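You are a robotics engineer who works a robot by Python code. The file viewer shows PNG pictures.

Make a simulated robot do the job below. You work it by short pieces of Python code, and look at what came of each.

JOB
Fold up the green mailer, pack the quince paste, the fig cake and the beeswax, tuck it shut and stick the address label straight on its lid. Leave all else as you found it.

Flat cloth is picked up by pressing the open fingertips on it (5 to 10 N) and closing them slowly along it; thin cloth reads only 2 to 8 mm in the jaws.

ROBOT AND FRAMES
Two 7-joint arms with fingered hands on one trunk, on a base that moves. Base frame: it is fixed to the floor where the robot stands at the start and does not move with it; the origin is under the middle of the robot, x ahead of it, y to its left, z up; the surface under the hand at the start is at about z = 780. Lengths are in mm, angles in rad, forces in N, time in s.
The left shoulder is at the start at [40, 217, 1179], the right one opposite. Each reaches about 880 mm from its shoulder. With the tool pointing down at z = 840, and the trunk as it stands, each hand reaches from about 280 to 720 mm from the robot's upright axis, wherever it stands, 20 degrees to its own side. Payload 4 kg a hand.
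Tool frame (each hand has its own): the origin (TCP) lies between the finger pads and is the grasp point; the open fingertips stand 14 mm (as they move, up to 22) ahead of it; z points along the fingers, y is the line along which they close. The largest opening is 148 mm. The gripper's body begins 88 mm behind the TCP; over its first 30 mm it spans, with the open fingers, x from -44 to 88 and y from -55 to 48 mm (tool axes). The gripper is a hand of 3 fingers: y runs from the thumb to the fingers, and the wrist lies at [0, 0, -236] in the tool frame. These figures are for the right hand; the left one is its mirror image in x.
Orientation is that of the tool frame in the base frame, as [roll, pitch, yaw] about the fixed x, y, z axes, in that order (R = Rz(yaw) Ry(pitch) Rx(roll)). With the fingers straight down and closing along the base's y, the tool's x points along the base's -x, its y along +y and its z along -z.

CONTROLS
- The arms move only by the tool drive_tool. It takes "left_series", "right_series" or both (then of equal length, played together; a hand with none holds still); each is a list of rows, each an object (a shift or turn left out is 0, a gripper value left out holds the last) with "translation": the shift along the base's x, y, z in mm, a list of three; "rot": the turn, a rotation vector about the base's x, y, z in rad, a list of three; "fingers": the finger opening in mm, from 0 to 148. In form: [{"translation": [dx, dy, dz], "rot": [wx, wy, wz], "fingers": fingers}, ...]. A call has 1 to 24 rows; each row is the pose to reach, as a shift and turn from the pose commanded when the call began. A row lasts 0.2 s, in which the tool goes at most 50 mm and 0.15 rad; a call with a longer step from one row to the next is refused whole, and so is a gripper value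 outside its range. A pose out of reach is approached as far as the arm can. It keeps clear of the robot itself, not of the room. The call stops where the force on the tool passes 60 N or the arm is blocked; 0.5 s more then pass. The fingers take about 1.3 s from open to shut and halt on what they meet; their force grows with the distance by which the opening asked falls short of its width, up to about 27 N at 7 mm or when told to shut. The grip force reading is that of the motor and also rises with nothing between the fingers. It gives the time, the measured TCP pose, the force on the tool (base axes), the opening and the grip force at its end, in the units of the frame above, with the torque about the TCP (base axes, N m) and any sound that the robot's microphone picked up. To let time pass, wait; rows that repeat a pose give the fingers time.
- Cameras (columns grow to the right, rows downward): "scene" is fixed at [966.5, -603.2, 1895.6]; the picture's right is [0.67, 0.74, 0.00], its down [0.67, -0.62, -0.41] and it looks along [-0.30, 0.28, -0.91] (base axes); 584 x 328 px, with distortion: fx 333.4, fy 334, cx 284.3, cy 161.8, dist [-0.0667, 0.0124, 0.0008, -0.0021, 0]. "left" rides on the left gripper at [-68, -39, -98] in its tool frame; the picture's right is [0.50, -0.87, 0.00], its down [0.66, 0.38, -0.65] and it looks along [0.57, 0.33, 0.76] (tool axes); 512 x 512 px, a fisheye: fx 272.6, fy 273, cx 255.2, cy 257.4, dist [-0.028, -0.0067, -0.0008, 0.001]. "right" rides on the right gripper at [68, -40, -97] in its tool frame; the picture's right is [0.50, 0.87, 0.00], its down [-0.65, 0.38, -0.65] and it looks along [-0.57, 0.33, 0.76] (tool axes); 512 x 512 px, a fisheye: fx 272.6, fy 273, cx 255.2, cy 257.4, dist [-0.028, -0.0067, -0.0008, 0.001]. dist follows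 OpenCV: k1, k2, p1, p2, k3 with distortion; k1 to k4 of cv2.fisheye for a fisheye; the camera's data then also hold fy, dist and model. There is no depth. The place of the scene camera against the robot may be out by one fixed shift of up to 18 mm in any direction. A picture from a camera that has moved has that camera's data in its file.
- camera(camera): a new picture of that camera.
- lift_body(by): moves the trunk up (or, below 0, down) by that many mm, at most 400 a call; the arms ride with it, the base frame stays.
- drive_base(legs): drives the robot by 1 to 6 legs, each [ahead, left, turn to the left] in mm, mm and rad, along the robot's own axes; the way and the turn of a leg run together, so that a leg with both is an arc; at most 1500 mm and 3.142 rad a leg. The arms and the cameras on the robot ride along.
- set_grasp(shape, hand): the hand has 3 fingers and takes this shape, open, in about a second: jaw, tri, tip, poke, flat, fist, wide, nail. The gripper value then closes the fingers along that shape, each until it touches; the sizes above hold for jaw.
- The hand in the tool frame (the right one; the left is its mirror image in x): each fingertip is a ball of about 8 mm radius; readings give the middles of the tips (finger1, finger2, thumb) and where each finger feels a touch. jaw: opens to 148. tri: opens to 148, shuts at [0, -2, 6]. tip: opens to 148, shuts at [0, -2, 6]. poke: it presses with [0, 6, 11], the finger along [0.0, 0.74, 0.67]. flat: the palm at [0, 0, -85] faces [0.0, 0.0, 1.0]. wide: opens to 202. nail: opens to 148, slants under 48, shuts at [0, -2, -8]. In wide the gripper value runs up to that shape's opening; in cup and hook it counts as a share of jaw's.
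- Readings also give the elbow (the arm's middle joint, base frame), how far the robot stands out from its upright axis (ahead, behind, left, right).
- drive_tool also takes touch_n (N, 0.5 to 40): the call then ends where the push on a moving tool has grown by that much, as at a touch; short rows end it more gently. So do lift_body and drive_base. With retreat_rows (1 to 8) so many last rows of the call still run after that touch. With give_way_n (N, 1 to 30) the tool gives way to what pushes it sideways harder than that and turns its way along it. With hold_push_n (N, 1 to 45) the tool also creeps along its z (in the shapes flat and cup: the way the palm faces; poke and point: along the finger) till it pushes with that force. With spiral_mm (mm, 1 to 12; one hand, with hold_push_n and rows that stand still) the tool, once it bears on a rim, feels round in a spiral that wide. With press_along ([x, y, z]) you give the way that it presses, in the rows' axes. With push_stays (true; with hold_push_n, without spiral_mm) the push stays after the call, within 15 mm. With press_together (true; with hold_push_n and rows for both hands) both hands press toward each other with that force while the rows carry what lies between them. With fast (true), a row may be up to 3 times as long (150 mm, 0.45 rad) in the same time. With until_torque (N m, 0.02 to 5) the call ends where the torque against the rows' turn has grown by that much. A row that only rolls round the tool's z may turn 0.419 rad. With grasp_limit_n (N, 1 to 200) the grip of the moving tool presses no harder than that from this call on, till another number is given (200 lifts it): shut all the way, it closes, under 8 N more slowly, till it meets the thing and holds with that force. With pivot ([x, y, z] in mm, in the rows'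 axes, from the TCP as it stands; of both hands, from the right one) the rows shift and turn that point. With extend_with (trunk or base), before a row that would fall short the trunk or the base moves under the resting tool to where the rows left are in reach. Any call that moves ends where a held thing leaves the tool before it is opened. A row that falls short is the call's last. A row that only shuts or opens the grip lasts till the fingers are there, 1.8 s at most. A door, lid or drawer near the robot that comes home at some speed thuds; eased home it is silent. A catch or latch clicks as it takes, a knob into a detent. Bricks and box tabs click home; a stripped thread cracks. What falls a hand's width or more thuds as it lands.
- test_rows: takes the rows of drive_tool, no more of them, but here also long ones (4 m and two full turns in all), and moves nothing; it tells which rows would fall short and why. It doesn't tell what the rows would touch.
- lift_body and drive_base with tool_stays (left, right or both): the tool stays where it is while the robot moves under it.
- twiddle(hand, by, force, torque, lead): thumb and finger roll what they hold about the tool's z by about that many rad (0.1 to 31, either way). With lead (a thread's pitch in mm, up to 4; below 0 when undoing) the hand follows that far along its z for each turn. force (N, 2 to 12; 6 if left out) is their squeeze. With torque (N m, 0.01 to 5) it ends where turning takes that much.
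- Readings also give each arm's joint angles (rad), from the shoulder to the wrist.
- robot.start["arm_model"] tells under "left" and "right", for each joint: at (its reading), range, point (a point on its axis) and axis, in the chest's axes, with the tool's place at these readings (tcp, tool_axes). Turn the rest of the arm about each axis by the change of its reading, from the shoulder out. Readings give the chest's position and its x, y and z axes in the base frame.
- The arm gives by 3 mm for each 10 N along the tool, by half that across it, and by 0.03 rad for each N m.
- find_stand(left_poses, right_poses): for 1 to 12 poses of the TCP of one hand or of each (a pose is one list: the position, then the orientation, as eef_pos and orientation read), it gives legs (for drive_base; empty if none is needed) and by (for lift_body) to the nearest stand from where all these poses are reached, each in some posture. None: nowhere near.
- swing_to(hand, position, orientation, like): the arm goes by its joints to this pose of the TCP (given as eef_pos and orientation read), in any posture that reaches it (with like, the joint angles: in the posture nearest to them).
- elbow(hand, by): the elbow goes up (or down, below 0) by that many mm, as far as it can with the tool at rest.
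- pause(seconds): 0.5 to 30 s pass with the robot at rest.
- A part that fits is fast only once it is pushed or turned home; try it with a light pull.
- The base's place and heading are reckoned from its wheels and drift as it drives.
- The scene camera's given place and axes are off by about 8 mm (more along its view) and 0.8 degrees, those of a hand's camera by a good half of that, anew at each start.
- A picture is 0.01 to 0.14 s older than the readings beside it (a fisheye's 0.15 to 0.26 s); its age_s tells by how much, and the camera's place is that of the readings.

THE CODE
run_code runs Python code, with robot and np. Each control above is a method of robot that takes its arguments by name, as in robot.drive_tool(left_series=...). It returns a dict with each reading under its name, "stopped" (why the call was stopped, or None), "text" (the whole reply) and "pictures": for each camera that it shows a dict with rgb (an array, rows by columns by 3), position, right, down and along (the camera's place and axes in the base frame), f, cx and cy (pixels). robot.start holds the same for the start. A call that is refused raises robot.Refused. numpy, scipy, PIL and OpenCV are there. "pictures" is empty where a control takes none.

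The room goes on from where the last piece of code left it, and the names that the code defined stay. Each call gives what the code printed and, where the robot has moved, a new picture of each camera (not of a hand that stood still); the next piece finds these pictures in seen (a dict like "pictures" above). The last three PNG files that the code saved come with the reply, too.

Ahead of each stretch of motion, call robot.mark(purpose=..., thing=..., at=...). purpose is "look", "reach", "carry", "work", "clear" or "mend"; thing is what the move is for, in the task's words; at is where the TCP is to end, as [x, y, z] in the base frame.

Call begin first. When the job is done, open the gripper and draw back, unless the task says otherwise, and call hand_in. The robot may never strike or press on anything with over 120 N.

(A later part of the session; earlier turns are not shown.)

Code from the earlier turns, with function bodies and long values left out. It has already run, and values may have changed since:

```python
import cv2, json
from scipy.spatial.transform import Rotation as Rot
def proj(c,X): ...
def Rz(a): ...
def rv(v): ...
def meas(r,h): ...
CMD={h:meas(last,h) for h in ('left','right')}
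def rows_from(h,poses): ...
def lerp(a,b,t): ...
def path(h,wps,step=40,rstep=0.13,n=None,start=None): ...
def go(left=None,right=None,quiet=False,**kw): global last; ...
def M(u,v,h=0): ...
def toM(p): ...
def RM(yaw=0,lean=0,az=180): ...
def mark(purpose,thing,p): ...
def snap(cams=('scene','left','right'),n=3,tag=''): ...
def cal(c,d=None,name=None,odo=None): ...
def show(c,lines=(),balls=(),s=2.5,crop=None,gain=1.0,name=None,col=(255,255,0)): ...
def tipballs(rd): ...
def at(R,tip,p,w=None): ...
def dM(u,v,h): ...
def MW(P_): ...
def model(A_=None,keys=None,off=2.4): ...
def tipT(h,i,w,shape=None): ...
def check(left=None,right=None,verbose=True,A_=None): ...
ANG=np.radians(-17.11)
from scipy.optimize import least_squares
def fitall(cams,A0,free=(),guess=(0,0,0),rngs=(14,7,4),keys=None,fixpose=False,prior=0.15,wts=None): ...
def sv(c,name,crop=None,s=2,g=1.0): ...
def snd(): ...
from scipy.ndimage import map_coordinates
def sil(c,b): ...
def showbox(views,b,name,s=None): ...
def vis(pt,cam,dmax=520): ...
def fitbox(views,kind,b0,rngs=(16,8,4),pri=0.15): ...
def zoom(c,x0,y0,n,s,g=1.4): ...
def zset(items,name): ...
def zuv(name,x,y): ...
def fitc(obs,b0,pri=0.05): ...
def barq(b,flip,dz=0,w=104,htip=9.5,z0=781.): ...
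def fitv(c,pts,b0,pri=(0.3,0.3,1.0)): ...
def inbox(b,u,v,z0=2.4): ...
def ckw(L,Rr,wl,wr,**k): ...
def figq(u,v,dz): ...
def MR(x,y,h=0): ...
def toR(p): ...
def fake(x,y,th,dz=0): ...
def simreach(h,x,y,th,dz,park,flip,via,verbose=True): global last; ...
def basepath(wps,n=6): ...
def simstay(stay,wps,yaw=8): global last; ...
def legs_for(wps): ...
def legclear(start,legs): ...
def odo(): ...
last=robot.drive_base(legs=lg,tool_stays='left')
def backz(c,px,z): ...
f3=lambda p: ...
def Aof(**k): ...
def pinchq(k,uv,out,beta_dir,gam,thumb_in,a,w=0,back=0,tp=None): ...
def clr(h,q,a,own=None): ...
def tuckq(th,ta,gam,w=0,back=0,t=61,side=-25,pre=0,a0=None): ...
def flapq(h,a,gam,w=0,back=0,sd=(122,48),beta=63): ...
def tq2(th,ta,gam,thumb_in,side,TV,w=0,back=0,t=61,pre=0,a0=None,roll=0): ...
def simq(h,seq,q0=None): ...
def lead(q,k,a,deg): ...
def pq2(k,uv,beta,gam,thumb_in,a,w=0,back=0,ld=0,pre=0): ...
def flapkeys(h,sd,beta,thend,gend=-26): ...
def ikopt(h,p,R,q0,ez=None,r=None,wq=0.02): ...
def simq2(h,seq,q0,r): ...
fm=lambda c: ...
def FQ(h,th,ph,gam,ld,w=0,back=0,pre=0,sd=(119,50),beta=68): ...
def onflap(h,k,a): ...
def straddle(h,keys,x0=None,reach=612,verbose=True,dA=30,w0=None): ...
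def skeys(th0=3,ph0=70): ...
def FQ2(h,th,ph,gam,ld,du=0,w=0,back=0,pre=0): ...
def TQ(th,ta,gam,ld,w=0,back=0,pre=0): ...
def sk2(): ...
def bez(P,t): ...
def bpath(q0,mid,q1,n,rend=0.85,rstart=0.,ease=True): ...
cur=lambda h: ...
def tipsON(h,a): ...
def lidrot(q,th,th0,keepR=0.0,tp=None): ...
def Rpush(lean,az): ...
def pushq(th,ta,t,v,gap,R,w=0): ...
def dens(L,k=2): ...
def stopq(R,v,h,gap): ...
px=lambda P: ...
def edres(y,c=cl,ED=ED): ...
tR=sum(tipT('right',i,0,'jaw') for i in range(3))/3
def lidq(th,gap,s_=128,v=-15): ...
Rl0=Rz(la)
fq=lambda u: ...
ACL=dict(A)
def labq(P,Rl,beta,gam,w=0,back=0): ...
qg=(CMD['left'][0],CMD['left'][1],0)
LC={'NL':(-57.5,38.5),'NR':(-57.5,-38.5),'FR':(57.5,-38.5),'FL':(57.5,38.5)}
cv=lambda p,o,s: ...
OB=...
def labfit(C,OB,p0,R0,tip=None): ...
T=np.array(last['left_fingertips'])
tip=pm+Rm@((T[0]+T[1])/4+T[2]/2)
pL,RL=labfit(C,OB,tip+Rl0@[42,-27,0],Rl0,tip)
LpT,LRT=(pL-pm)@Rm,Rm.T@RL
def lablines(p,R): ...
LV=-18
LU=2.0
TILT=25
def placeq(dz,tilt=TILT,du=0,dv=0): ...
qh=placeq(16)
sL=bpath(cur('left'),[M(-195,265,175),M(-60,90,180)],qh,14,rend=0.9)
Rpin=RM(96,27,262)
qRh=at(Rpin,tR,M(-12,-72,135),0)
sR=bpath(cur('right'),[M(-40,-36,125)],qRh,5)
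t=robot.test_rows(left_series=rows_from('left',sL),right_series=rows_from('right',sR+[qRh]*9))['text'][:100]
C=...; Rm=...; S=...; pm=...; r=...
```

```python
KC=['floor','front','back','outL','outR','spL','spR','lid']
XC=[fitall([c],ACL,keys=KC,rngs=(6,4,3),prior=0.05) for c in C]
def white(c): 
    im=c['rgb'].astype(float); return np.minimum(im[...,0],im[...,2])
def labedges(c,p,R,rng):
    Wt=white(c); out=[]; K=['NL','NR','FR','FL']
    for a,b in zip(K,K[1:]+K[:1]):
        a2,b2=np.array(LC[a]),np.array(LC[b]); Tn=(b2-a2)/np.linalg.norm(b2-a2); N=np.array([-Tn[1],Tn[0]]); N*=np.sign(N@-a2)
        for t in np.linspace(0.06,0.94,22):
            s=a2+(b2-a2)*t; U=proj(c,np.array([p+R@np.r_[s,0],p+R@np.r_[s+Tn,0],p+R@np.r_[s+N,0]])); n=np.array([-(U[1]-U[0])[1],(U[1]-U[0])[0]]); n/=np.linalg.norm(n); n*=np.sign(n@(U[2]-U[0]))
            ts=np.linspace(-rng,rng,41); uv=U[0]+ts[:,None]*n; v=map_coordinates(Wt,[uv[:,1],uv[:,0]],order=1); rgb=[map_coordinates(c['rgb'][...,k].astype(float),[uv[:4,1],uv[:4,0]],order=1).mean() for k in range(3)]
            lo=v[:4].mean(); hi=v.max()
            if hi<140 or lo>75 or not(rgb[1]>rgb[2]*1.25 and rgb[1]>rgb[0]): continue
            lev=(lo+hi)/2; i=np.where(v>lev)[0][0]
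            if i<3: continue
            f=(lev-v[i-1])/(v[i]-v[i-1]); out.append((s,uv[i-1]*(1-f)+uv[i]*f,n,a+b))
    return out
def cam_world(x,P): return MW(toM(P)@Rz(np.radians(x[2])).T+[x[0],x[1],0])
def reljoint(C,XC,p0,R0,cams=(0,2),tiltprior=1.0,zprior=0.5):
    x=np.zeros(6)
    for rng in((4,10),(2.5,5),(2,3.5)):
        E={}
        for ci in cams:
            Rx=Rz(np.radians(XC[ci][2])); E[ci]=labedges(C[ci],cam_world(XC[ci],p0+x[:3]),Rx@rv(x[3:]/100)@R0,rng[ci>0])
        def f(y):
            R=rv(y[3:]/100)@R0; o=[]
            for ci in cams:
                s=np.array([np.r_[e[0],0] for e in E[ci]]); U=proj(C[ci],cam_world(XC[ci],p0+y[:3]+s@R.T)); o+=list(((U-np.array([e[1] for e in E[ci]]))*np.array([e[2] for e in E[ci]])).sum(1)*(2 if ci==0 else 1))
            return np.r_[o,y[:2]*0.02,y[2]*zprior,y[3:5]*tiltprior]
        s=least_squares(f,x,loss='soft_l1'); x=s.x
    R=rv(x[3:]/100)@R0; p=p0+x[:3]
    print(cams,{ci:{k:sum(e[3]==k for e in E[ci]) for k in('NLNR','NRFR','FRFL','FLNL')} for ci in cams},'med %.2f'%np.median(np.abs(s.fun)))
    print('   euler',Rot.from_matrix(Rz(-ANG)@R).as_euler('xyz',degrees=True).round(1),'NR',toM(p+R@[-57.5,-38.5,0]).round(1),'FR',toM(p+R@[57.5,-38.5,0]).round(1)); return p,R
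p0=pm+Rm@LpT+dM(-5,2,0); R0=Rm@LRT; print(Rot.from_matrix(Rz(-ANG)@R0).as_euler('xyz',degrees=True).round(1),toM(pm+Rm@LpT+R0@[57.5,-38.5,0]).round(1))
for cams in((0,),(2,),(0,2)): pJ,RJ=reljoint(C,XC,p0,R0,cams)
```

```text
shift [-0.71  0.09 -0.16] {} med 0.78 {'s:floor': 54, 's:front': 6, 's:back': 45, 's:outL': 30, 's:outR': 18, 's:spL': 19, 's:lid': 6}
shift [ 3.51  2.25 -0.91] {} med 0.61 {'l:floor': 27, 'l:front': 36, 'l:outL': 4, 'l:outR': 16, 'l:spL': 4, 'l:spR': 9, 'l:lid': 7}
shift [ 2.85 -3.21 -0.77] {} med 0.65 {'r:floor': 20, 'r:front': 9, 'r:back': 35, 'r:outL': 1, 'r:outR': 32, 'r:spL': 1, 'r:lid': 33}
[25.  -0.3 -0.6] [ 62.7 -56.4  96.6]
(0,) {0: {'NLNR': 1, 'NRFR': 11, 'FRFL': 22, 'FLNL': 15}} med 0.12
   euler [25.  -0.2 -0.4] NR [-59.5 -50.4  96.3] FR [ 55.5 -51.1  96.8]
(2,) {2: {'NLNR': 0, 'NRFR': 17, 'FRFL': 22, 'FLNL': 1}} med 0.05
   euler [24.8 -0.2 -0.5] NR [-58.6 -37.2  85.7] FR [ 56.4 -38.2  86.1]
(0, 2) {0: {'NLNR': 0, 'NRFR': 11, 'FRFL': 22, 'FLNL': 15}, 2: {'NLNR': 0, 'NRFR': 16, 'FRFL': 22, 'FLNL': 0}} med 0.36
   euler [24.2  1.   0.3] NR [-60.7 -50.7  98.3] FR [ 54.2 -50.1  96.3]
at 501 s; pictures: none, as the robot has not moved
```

```python
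DU,DV=4.5,-4.5
sL=[placeq(dz,du=DU*f,dv=DV*f) for dz,f in((11,0.6),(6,1),(2.5,1),(0,1),(-1.5,1))]
Rlab=Rz(ANG)@rv(np.array([1.,0,0])*np.radians(24)); 
def pinq(gap): return at(Rpin,tR,M(-10+1.5,-55.5-1.5,80.7)+Rlab@[0,12,8.5+gap],0)
sR=path('right',[pinq(8)],n=5)
check(sL,sR)
mark('carry','address label',sL[-1][0])
r=go(sL,sR)
S=snap(tag='lab6'); C=[cal(S[k]) for k in('scene','left','right')]
pm,Rm=meas(last,'left'); XC=[fitall([c],ACL,keys=KC,rngs=(6,4,3),prior=0.05) for c in C]
pJ,RJ=reljoint(C,XC,pm+Rm@LpT+dM(-5,5,1),Rm@LRT)
m=lablines(pm+Rm@LpT,Rm@LRT)
show(C[1],m,[],s=3,crop=(150,80,450,380),name='lab6l.png',gain=2.5); sv(C[2],'lab6r.png',crop=(60,40,380,330),s=3,g=1.1)
```

```text
5 rows {'l -ik': (-0.2, 0), 'l disp': (83, 4, 'fore'), 'l table': (89, 4, 'f2.0'), 'r -ik': (-0.1, 1), 'r board': (110, 4, 'fore'), 'r table': (90, 4, 'f0.2'), 'hands': (33, 4, 'f1.2', 'f1.2')}
  left [ 1.09  0.67 -1.15  1.75 -1.78  0.86  2.39] elbow [-262.  422.  196.]
  right [ 1.74  0.42 -1.91  1.34 -1.35  1.14  0.28] elbow [-230. -342.  371.]
t 502.0 stopped: None
  left [681.2, -94.8, 892.8] [2.1, -0.098, -0.119] F [0.0, -0.3, -1.4] T [0.04, -0.01, 0.02] w 6.1 g 6.8
  right [684.9, -165.1, 889.5] [-3.023, 0.457, -1.771] F [0.5, 1.1, 0.6] T [0.02, 0.01, -0.02] w 0.2 g 20.2
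  | left_touch: [-, -, [0.7, -4.2, 4.0]]
  | left joints allow a turn about the tool's z of: [5.411, -0.698]
  | right joints allow a turn about the tool's z of: [2.793, -3.316]
  | stops so far: 2
shift [-0.62 -0.02 -0.24] {} med 0.91 {'s:floor': 50, 's:front': 20, 's:back': 45, 's:outL': 29, 's:outR': 27, 's:spL': 18, 's:lid': 12}
shift [ 3.14  1.81 -0.78] {} med 0.63 {'l:floor': 28, 'l:front': 36, 'l:outL': 1, 'l:outR': 23, 'l:spL': 4}
shift [ 3.51 -4.67 -0.82] {} med 0.64 {'r:floor': 18, 'r:front': 9, 'r:back': 34, 'r:outL': 1, 'r:outR': 11, 'r:spL': 3, 'r:lid': 35}
(0, 2) {0: {'NLNR': 3, 'NRFR': 8, 'FRFL': 22, 'FLNL': 13}, 2: {'NLNR': 7, 'NRFR': 8, 'FRFL': 22, 'FLNL': 2}} med 0.50
   euler [24.1 -0.6  0.6] NR [-55.2 -54.7  80.4] FR [ 59.8 -53.5  81.6]
at 502 s; pictures: scene, right, left, lab6l.png, lab6r.png
```

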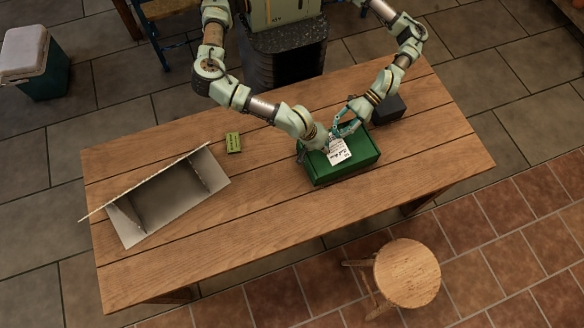

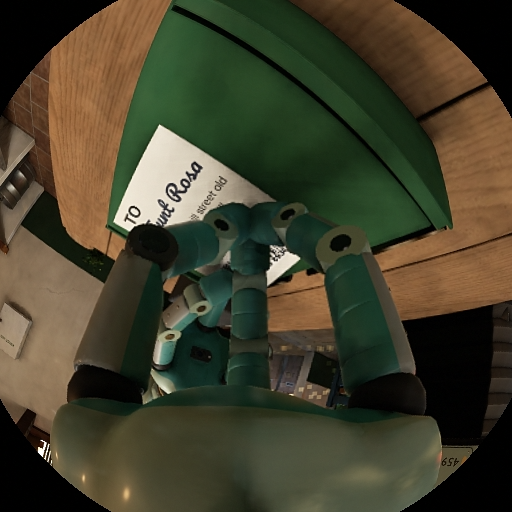

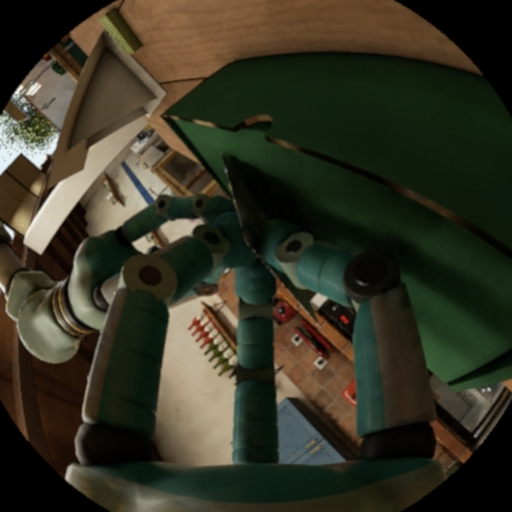

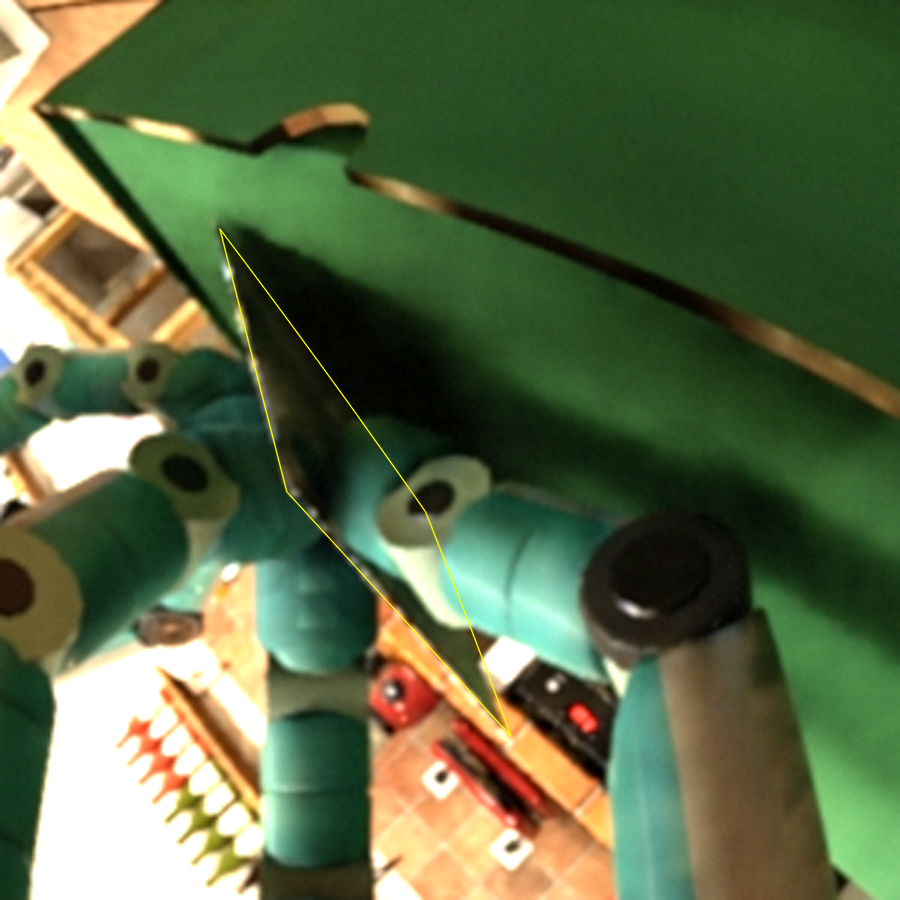

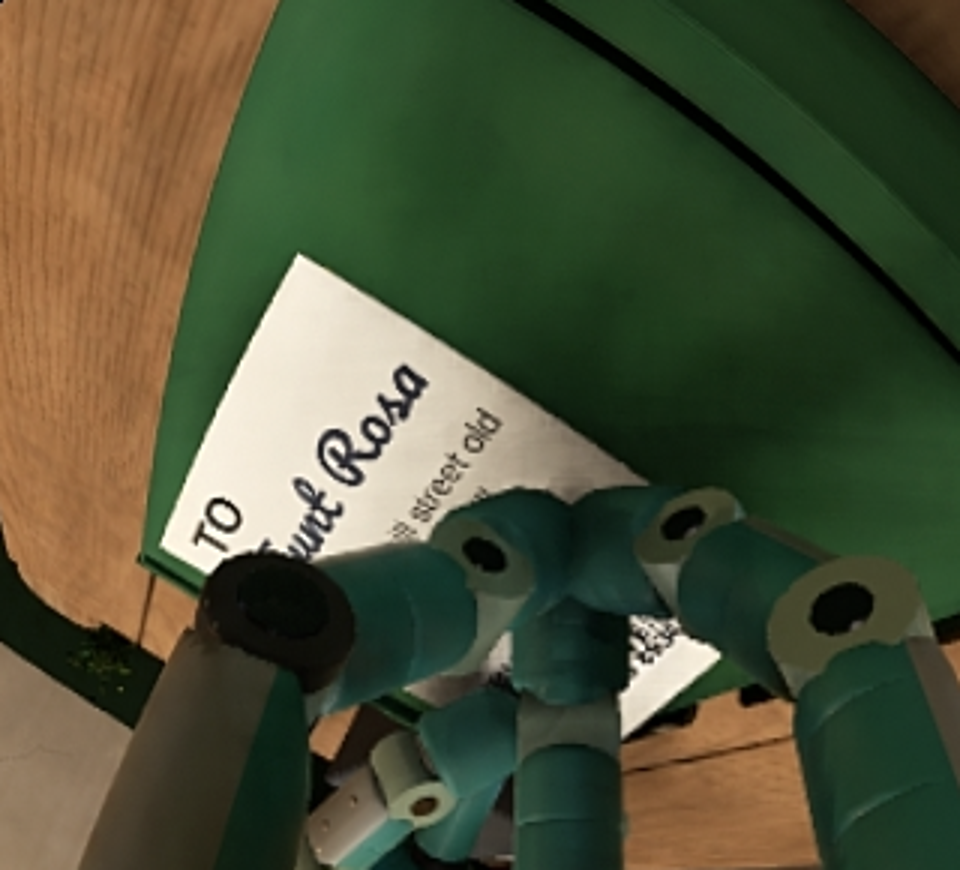

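```python
mark('work','address label',pinq(0)[0])
r=go(right=[pinq(g) for g in(5,2.5,0.5,-1,-2.5,-4,-5.5)],touch_n=1.8)
print(((meas(r,'right')[0]-pinq(0)[0])@Rlab).round(1),r['left_wrist_force'],r['left_touch'])
S=snap(tag='lab7'); C=[cal(S[k]) for k in('scene','left','right')]
pm,Rm=meas(last,'left')
pJ,RJ=reljoint(C,XC,pJ,RJ)
show(C[1],lablines(pm+Rm@LpT,Rm@LRT),[],s=3,crop=(150,80,450,380),name='lab7l.png',gain=2.5); sv(C[2],'lab7r.png',crop=(60,40,380,330),s=3,g=1.1)
```

```text
t 504.1 stopped: stopped in row 7 (right hand): the force on the tool changed by as much as was asked; the commanded pose now lies on the row's line, as far along as the tool got
  right [686.4, -158.3, 879.5] [-3.023, 0.457, -1.771] F [-0.9, 0.1, 1.2] T [-0.02, 0.03, -0.01] w 0.2 g 19.9
  | left_touch: [-, -, [-0.4, -4.0, 3.4]]
  | right joints allow a turn about the tool's z of: [2.793, -3.316]
  | stops so far: 2
  | stopped in row 7 (right hand): the force on the tool changed by as much as was asked; the commanded pose now lies on the row's line, as far along as the tool got
[-0.3  1.6 -0.9] [0.4, 0.6, -0.4] [None, None, [-0.4, -4.0, 3.4]]
(0, 2) {0: {'NLNR': 1, 'NRFR': 7, 'FRFL': 22, 'FLNL': 13}, 2: {'NLNR': 8, 'NRFR': 8, 'FRFL': 22, 'FLNL': 0}} med 0.68
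   euler [21.7 -0.9 -0. ] NR [-56.2 -53.2  81.2] FR [ 58.8 -53.3  83. ]
at 504 s; pictures: scene, right, lab7l.png, lab7r.png
```

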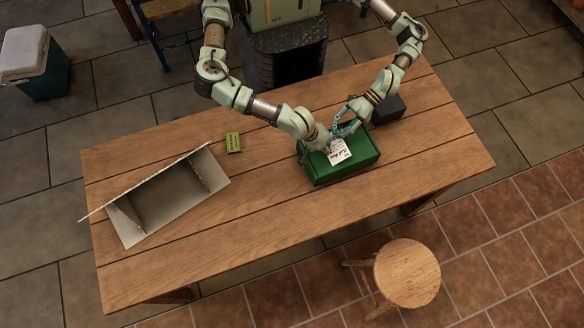

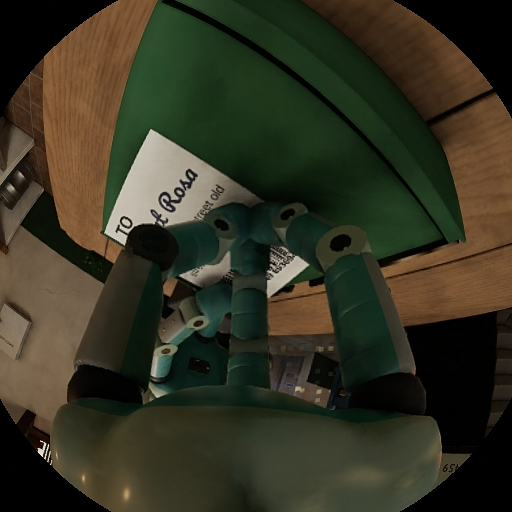

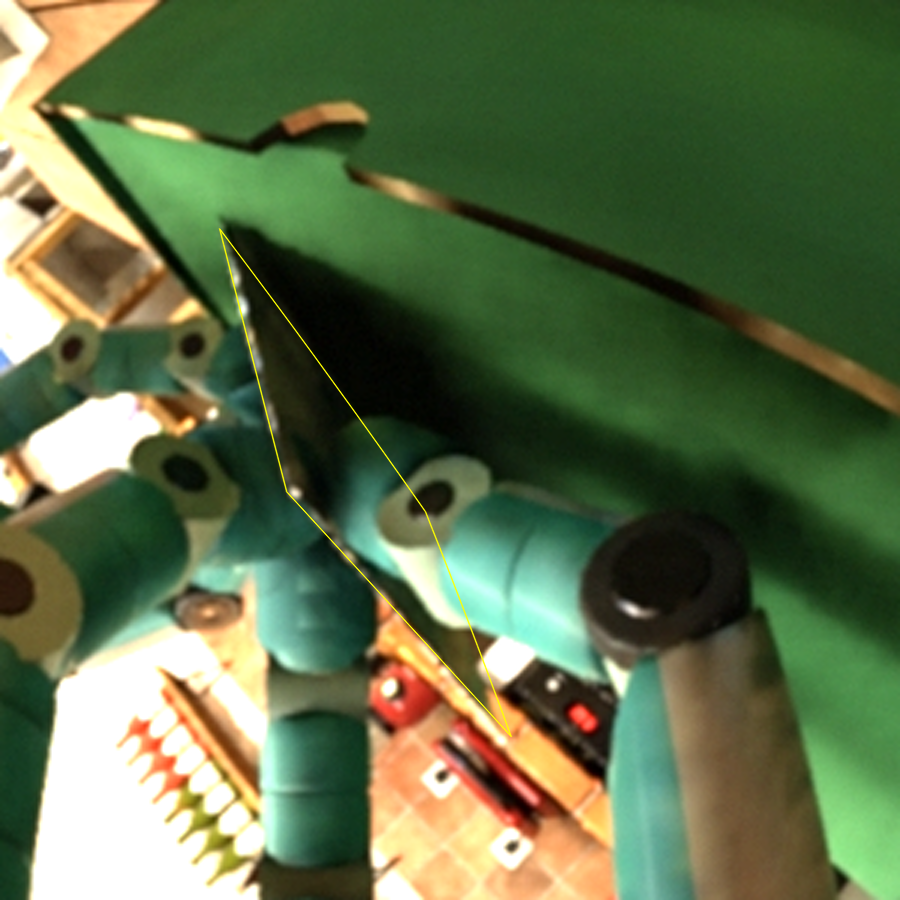

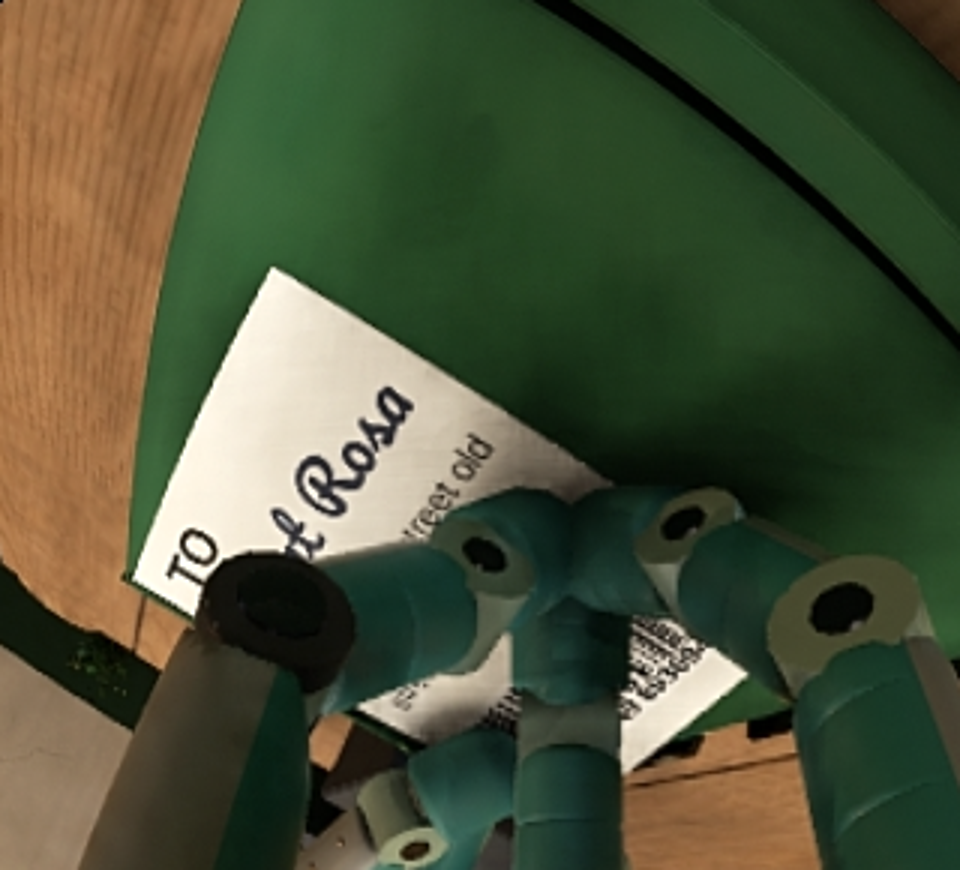

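```python
p0_,R0_=CMD['left']; z_=R0_[:,2]
sL=[(p0_+[0,0,1.0],R0_,9),(p0_+[0,0,2]-1.5*z_,R0_,14),(p0_+[0,0,1.5]-7*z_,R0_,14),(p0_+[0,0,1]-15*z_,R0_,14),(p0_+[0,0,3]-28*z_,R0_,16),(p0_+[0,0,8]-48*z_,R0_,20)]
pr_,Rr_=CMD['right']; sR=[(pr_-[0,0,z],Rr_,0) for z in(0.5,1.2,1.5,1.8,2,2)]
mark('clear','address label',sL[-1][0])
r=go(sL,sR)
S=snap(tag='lab8'); C=[cal(S[k]) for k in('scene','left','right')]
pF,RF=reljoint(C,XC,M(2,-15.5,81.5),Rz(ANG),tiltprior=0.3)
sv(C[1],'lab8l.png',crop=(100,30,512,400),s=2.3,g=1.8); sv(C[2],'lab8r.png',crop=(60,40,380,330),s=3,g=1.1); sv(C[0],'lab8s.png',crop=(280,95,400,200),s=8,g=1.0)
```

```text
t 505.8 stopped: None
  left [682.3, -52.3, 924.0] [2.1, -0.098, -0.119] F [-0.2, -0.6, 0.4] T [0.04, -0.02, 0.04] w 19.4 g 0.1
  right [687.2, -158.2, 877.3] [-3.021, 0.455, -1.771] F [-0.8, 0.1, 0.5] T [-0.01, -0.02, 0.0] w 0.2 g 20.3
  | left joints allow a turn about the tool's z of: [5.236, -0.698]
  | right joints allow a turn about the tool's z of: [2.793, -3.316]
  | stops so far: 2
(0, 2) {0: {'NLNR': 8, 'NRFR': 7, 'FRFL': 22, 'FLNL': 22}, 2: {'NLNR': 13, 'NRFR': 8, 'FRFL': 22, 'FLNL': 7}} med 0.52
   euler [-0.7 -1.4  1.4] NR [-56.7 -56.   78.7] FR [ 58.3 -53.3  81.5]
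at 506 s; pictures: scene, left, lab8l.png, lab8r.png, lab8s.png
```

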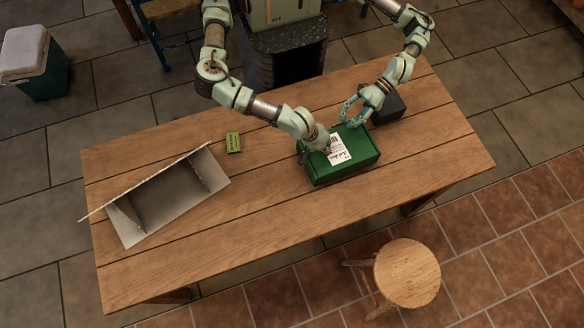

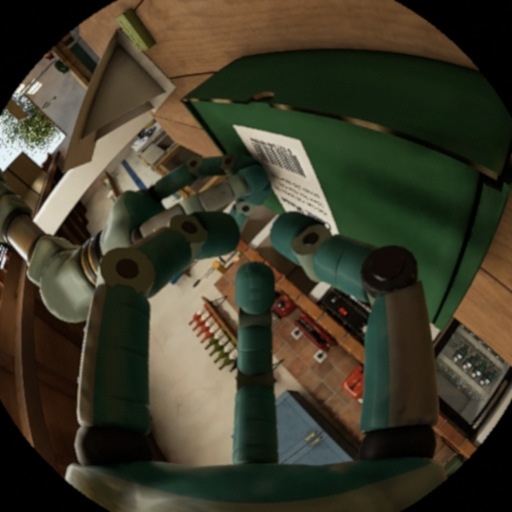

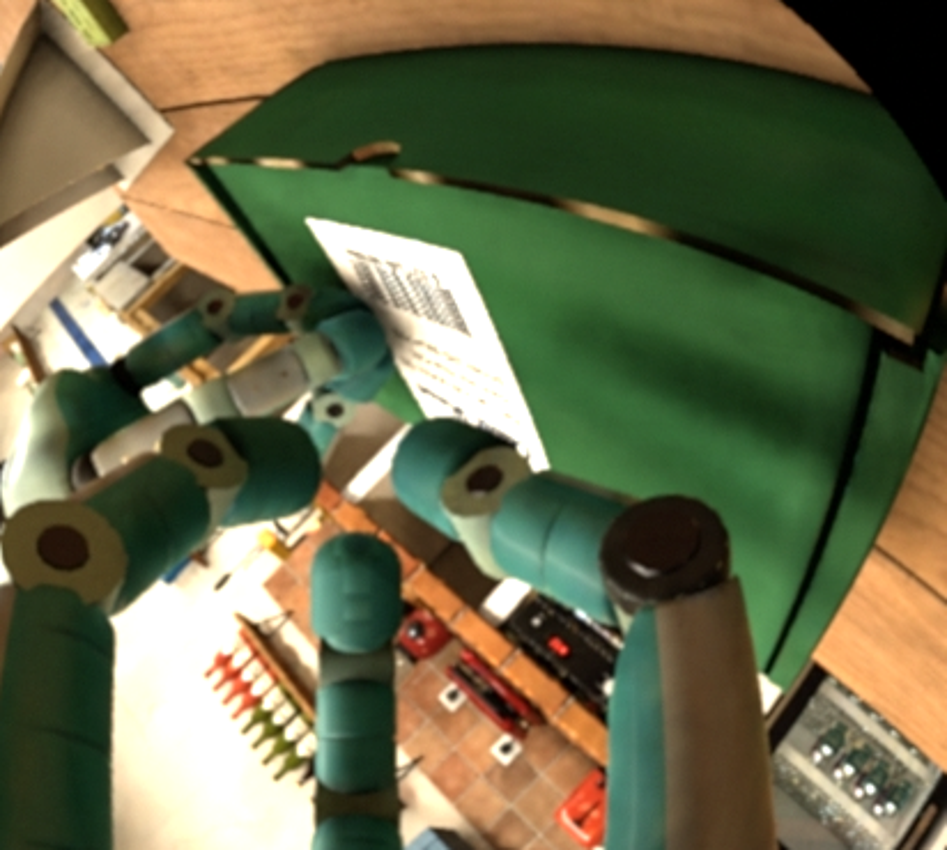

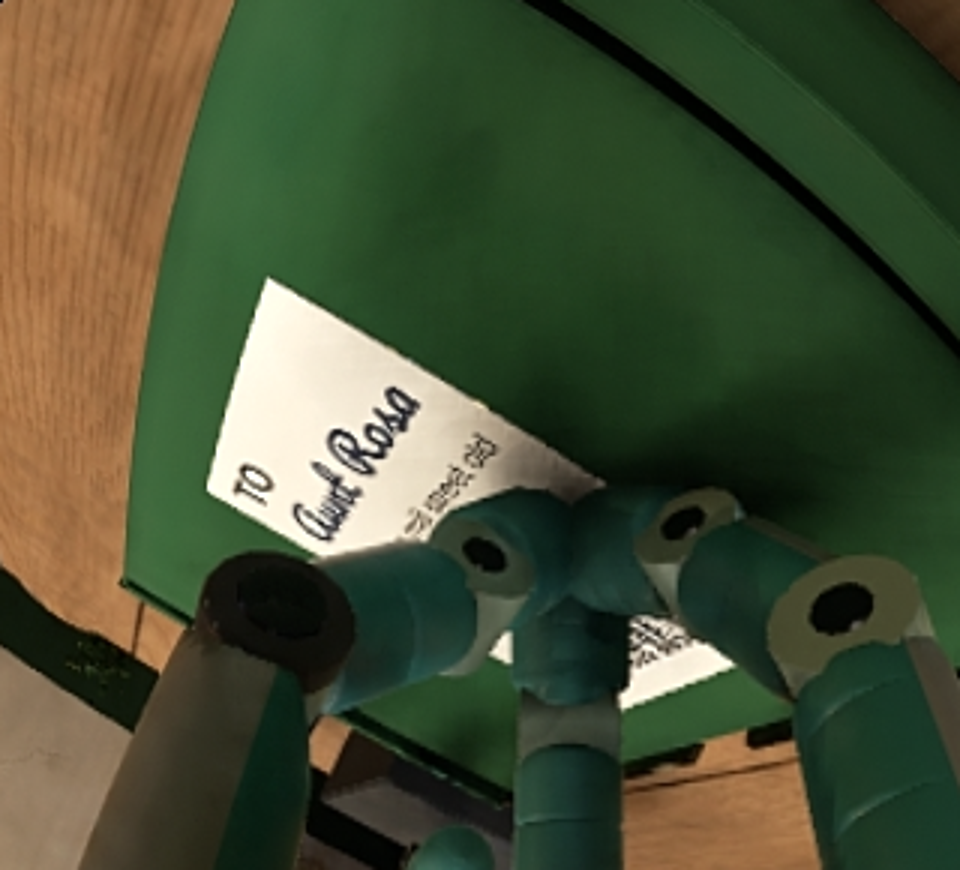

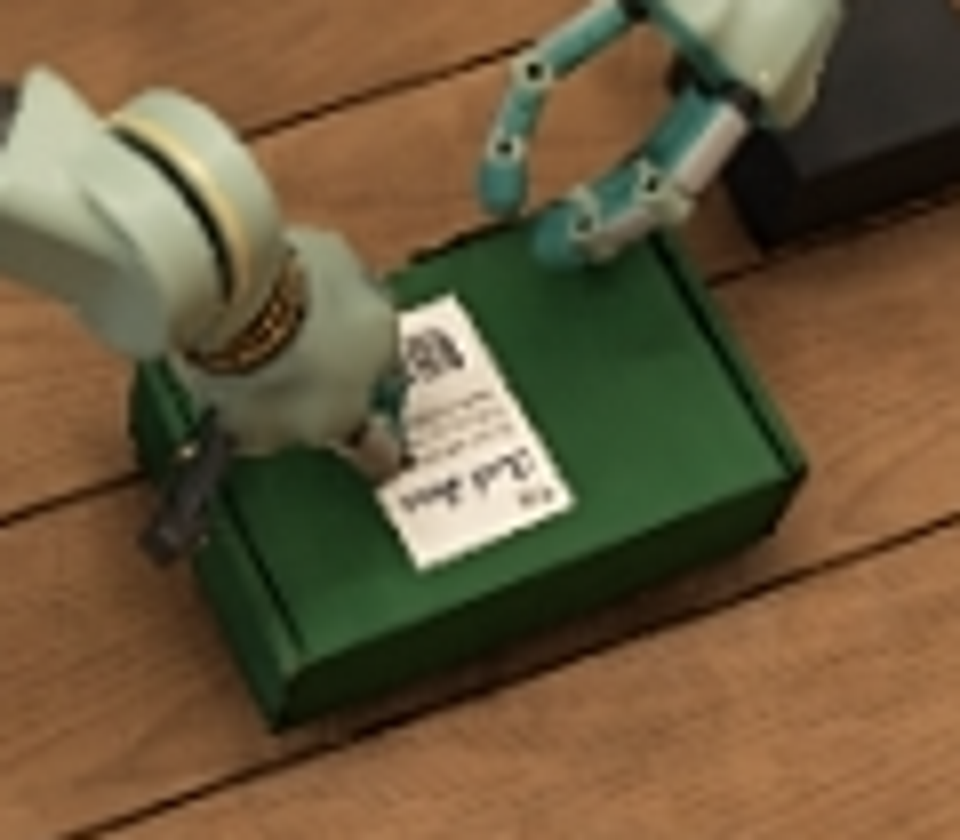

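```python
def lidplane(uv,c):
    o=[]
    for q in uv:
        s=least_squares(lambda xy:proj(c,M(xy[0],xy[1],80.2+0.018*xy[0])[None])[0]-q,[0,0]); o.append(s.x)
    return np.array(o)
def ridge(c,a,b,rng=3,mode='min',n=30):
    G=c['rgb'][...,1].astype(float); out=[]
    for t in np.linspace(0,1,n):
        s=np.array(a)*(1-t)+np.array(b)*t; d=(np.array(b)-np.array(a))/np.linalg.norm(np.array(b)-np.array(a))
        U=proj(c,np.array([M(*s,80.5),M(*(s+d),80.5)])); nn=np.array([-(U[1]-U[0])[1],(U[1]-U[0])[0]]); nn/=np.linalg.norm(nn)
        ts=np.linspace(-rng,rng,81); uv=U[0]+ts[:,None]*nn; v=map_coordinates(G,[uv[:,1],uv[:,0]],order=1); w=np.maximum((v.min()+np.median(v))/2-v,0)
        if w.sum()>0 and uv.min()>2: out.append((uv*w[:,None]).sum(0)/w.sum())
    return np.array(out)
def lang(P): P=P-P.mean(0); d=np.linalg.svd(P)[2][0]; a=np.degrees(np.arctan2(d[1],d[0])); return round((a+45)%90-45,2)
for ci in(0,1,2):
    c=C[ci]; E=labedges(c,cam_world(XC[ci],pF),Rz(np.radians(XC[ci][2]))@RF,2.5 if ci==0 else 6)
    o={k:lang(lidplane([e[1] for e in E if e[3]==k],c)) for k in('NLNR','NRFR','FRFL','FLNL') if sum(e[3]==k for e in E)>=7}
    print(c['name'],o,'box yaw fit',XC[ci][2].round(2))
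print('right cam, right gap',lang(lidplane(ridge(C[2],(-65,-120),(55,-120),9),C[2])))
print('left cam, left gap',lang(lidplane(ridge(C[1],(-70,118),(60,118),9),C[1])))
print('scene gaps',lang(lidplane(ridge(C[0],(-10,-116.5),(70,-116.5),2),C[0])),lang(lidplane(ridge(C[0],(-30,116.5),(70,116.5),2),C[0])))
```

```text
scene {'NLNR': np.float64(0.03), 'NRFR': np.float64(1.98), 'FRFL': np.float64(1.12), 'FLNL': np.float64(1.03)} box yaw fit -0.24
left {'NLNR': np.float64(0.17), 'NRFR': np.float64(-1.59), 'FLNL': np.float64(-0.41)} box yaw fit -0.78
right {'NLNR': np.float64(0.56), 'NRFR': np.float64(2.09), 'FRFL': np.float64(0.51), 'FLNL': np.float64(2.52)} box yaw fit -0.82
right cam, right gap -0.73
left cam, left gap -0.76
scene gaps -0.46 -0.59
at 506 s; pictures: none, as the robot has not moved
```

```python
tF=tipT('right',0,0,'jaw'); lc=toM(pF)[:2]+[3,-4]
print(lc,toM(meas(last,'right')[0]+Rpin@tF).round(1))
def dab(du,dv,dz): return at(Rpin,tF,M(lc[0]+du,lc[1]+dv,88.3+0.018*(lc[0]+du)+dz),0)
qLend=(M(-150,215,215),lerp(cur('left'),(None if False else CMD['left'][0],RM(160,35,110)),0.7)[1],100)
sL=bpath(cur('left'),[M(-60,110,190)],qLend,8)
sR=bpath(cur('right'),[dab(-10,-25,9)[0]],dab(0,0,4),3)
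check(sL,sR); check(sL[-1:],[dab(-44,26,0),dab(44,26,0),dab(44,-26,0),dab(-44,-26,0)])
t=robot.test_rows(left_series=rows_from('left',sL))['text'][:100]; print(t[:40])
mark('work','address label',dab(0,0,0)[0])
r=go(sL,sR)
r=go(right=[dab(0,0,z) for z in(1.5,-1,-3.5,-6,-8.5,-11)],touch_n=10)
print(snd(),((CMD['right'][0]-dab(0,0,0)[0])).round(1))
S=snap(tag='lab9'); C=[cal(S[k]) for k in('scene','left','right')]; sv(C[0],'lab9s.png',crop=(280,95,400,200),s=8,g=1.0)
```

```text
[  2.87 -20.16] [-10.6 -52.6  88.1]
8 rows {'l -ik': (-0.0, 0), 'l disp': (83, 0, 'cam'), 'l table': (129, 0, 'f2.2'), 'r -ik': (-0.3, 2), 'r board': (114, 0, 'fore'), 'r table': (84, 2, 'f0.2'), 'hands': (74, 0, 'f1.2', 'f1.0')}
  left [ 1.39  1.23 -1.11  2.08 -1.59  1.38  1.86] elbow [-382.  558.  310.]
  right [ 1.71  0.31 -1.89  1.23 -1.35  1.15  0.28] elbow [-217. -304.  364.]
4 rows {'l -ik': (-0.0, 0), 'l disp': (91, 0, 'f2.2'), 'l table': (168, 0, 'f2.2'), 'r -ik': (-0.2, 1), 'r table': (80, 0, 'f0.2'), 'hands': (177, 0, 'f1.2', 'f1.0'), 'r board': (113, 3, 'fore')}
  left [ 1.38  1.22 -1.1   2.08 -1.6   1.38  1.86] elbow [-382.  557.  309.]
  right [ 1.74  0.45 -1.93  1.49 -1.4   1.06  0.43] elbow [-236. -351.  373.]
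every row is in reach
left fingertips at
t 508.4 stopped: None
  left [644.7, 138.6, 997.2] [2.46, -0.323, -0.426] F [-0.3, 0.2, 0.8] T [0.02, 0.0, -0.01] w 98.9 g 0.1
  right [710.9, -132.3, 880.7] [-3.021, 0.455, -1.771] F [0.4, -0.1, 0.4] T [-0.01, 0.01, -0.01] w 0.2 g 20.1
  | left joints allow a turn about the tool's z of: [4.712, -1.047]
  | right joints allow a turn about the tool's z of: [2.793, -3.316]
  | stops so far: 2
t 510.4 stopped: stopped in row 6 (right hand): the force on the tool changed by as much as was asked; the commanded pose now lies on the row's line, as far along as the tool got
  right [711.6, -132.0, 875.7] [-3.015, 0.458, -1.771] F [0.1, 1.0, 1.8] T [0.01, -0.01, -0.03] w 0.2 g 19.5
  | right joints allow a turn about the tool's z of: [2.793, -3.316]
  | stops so far: 2
  | stopped in row 6 (right hand): the force on the tool changed by as much as was asked; the commanded pose now lies on the row's line, as far along as the tool got
[] [ 1.   0.  -1.8]
at 510 s; pictures: scene, right, left, lab9s.png
```

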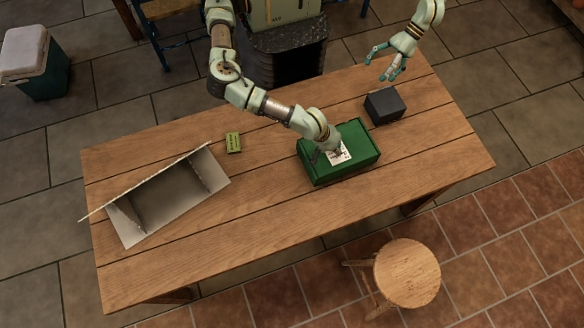

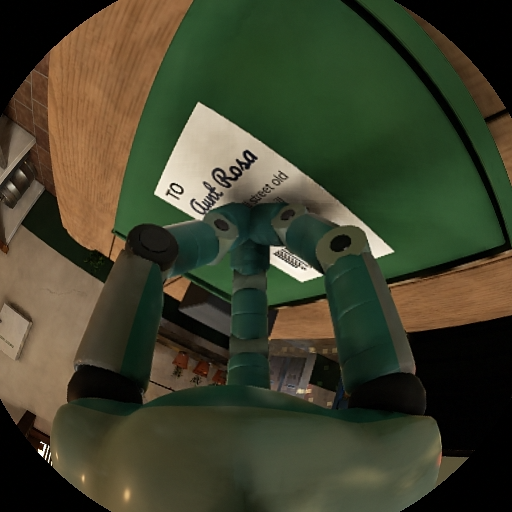

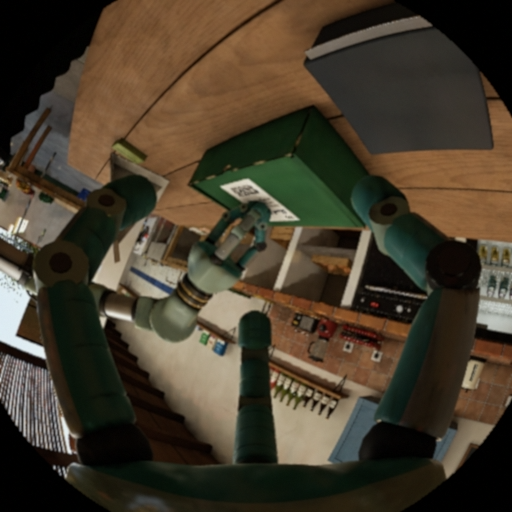

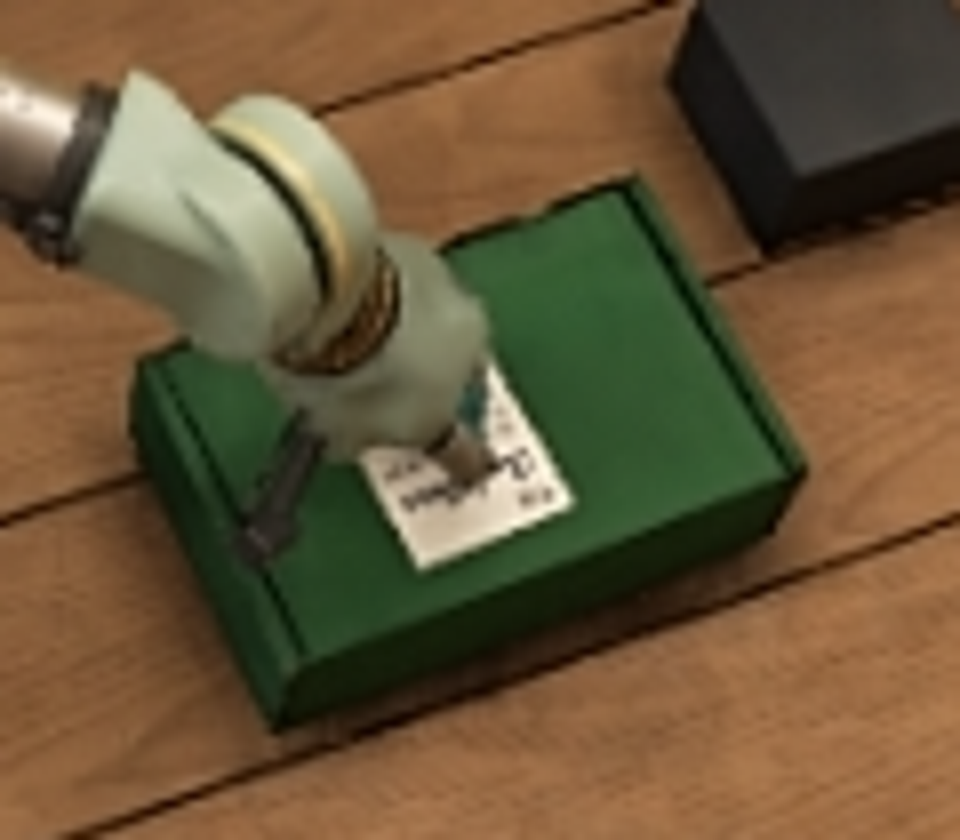

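```python
mark('work','address label',dab(-43,-25,0)[0])
r=go(right=[dab(0,0,z) for z in(-7,-9,-9,-9,-9)])
prev=np.array([0.,0])
for c_ in((-43,25),(43,25),(43,-25),(-43,-25)):
    c_=np.array(c_,float); far=np.linalg.norm(c_-prev)>60
    prof=[(0,2),(0.12,7),(0.5,9),(0.88,7),(1,3)] if far else [(0,2),(0.2,7),(0.8,7),(1,3)]
    rows=[dab(*(prev+(c_-prev)*f),z) for f,z in prof]+[dab(*c_,z) for z in(-3,-7.5,-7.5)]
    mark('work','address label',rows[-1][0])
    r=go(right=rows,quiet=True); print(c_,r['stopped'],r['right_wrist_force'],snd()); prev=c_
    if r['stopped']: break
S=snap(tag='lab10'); C=[cal(S[k]) for k in('scene','left','right')]; sv(C[0],'lab10s.png',crop=(280,95,400,200),s=8,g=1.0)
```

```text
t 511.4 stopped: None
  right [710.4, -131.6, 875.1] [-3.003, 0.461, -1.767] F [0.7, -1.0, 14.0] T [-0.03, -0.1, 0.03] w 0.2 g 20.4
  | left_mean force: [0.24, 0.01, -0.19]
  | right_mean force: [1.04, -0.75, 13.61]
  | right joints allow a turn about the tool's z of: [2.793, -3.316]
  | stops so far: 2
[-43.  25.] None [-3.0, -0.8, 11.6] []
[43. 25.] None [-0.1, -1.0, 9.5] []
[ 43. -25.] None [2.7, 0.0, 10.5] []
[-43. -25.] None [-0.3, -0.3, 8.0] []
at 518 s; pictures: scene, right, lab10s.png
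```

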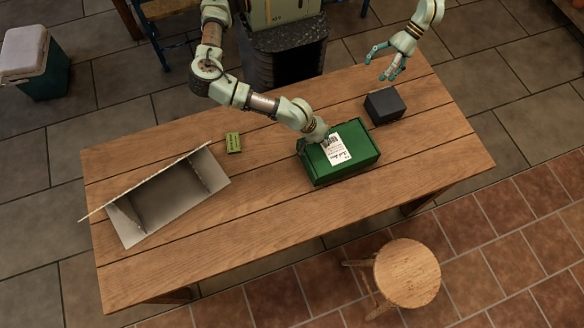

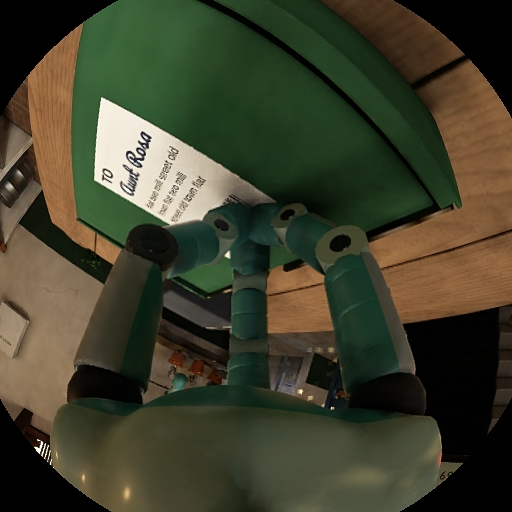

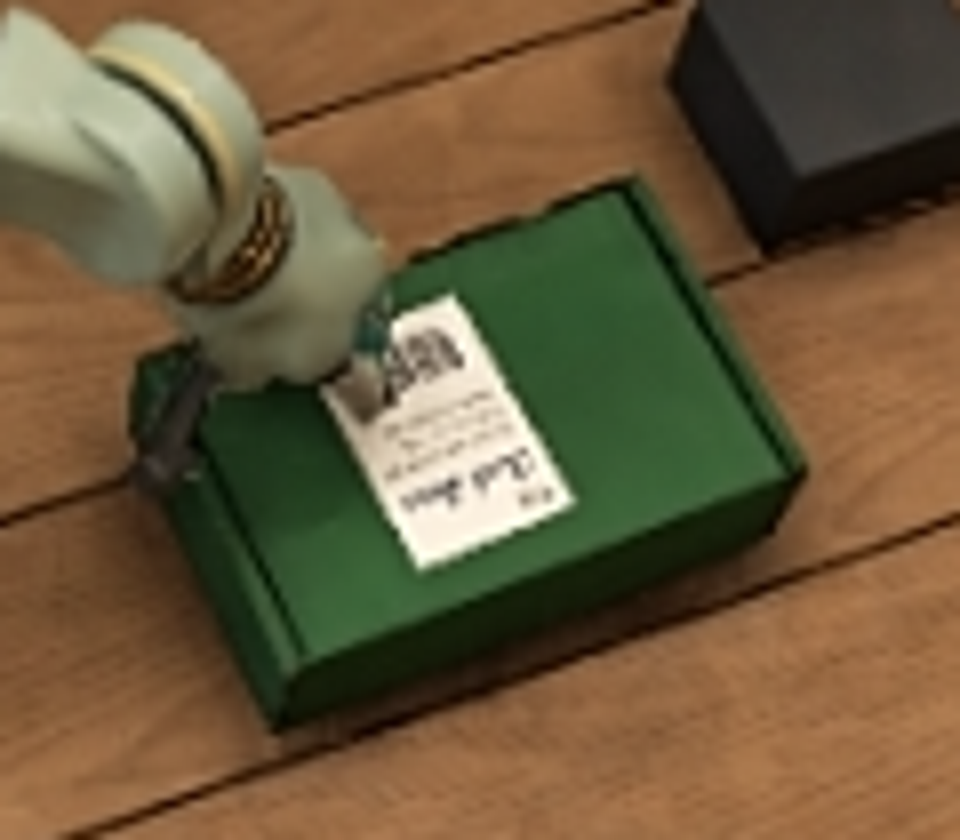

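```python
qRend=(M(-135,-140,215),RM(96,20,250),100)
sR=bpath(cur('right'),[M(-42,-45,170)],qRend,9,rstart=0.2,rend=1.0)
check(None,sR,A_=ACL)
mark('clear','green mailer',qRend[0])
r=go(right=sR)
Sa=snap(tag='end0')
last=robot.pause(seconds=20); print(snd())
Sb=snap(tag='end1'); C=[cal(Sb[k]) for k in('scene','left','right')]
for k in('scene','left','right'):
    d=np.abs(Sa[k]['rgb'].astype(float)-Sb[k]['rgb']).mean(2); print(k,(cv2.GaussianBlur(d,(0,0),1)>14).sum())
x=fitall(C,ACL,free=('lid','front','back'),keys=KC,rngs=(6,4,3),prior=0.1)
sv(Sb['scene'],'end_s.png',s=2.5,g=1.15); sv(Sb['right'],'end_r.png',s=2,g=1.4); sv(Sb['left'],'end_l.png',crop=(160,80,400,260),s=4,g=2.2)
```

```text
9 rows {'r -ik': (-0.3, 8), 'r board': (119, 0, 'fore'), 'r table': (95, 0, 'f0.2'), 'hands': (218, 1, 'f1.2', 'f1.0')}
  right [ 2.12  0.74 -1.98  1.94 -1.48  1.27  0.56] elbow [-327. -439.  468.]
t 520.5 stopped: None
  right [536.0, -202.8, 994.0] [-2.984, 0.309, -1.771] F [-0.2, 0.0, -0.3] T [-0.03, 0.0, 0.02] w 97.6 g 0.0
  | right joints allow a turn about the tool's z of: [2.443, -3.491]
  | stops so far: 2
[]
scene 262
left 1235
right 14973
shift [ 0.55 -0.41 -0.08] {'lid': 88.5, 'front': 88.4, 'back': 88.4} med 0.81 {'s:floor': 55, 's:front': 44, 's:back': 44, 's:outL': 35, 's:outR': 32, 's:spL': 22, 's:spR': 1, 's:lid': 32, 'l:floor': 32, 'l:front': 4, 'l:back': 30, 'l:outL': 9, 'l:outR': 29, 'l:spR': 21, 'l:lid': 45, 'r:floor': 25, 'r:back': 35, 'r:outL': 8, 'r:outR': 30, 'r:spL': 8, 'r:lid': 34}
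at 541 s; pictures: scene, right, end_s.png, end_r.png, end_l.png
```

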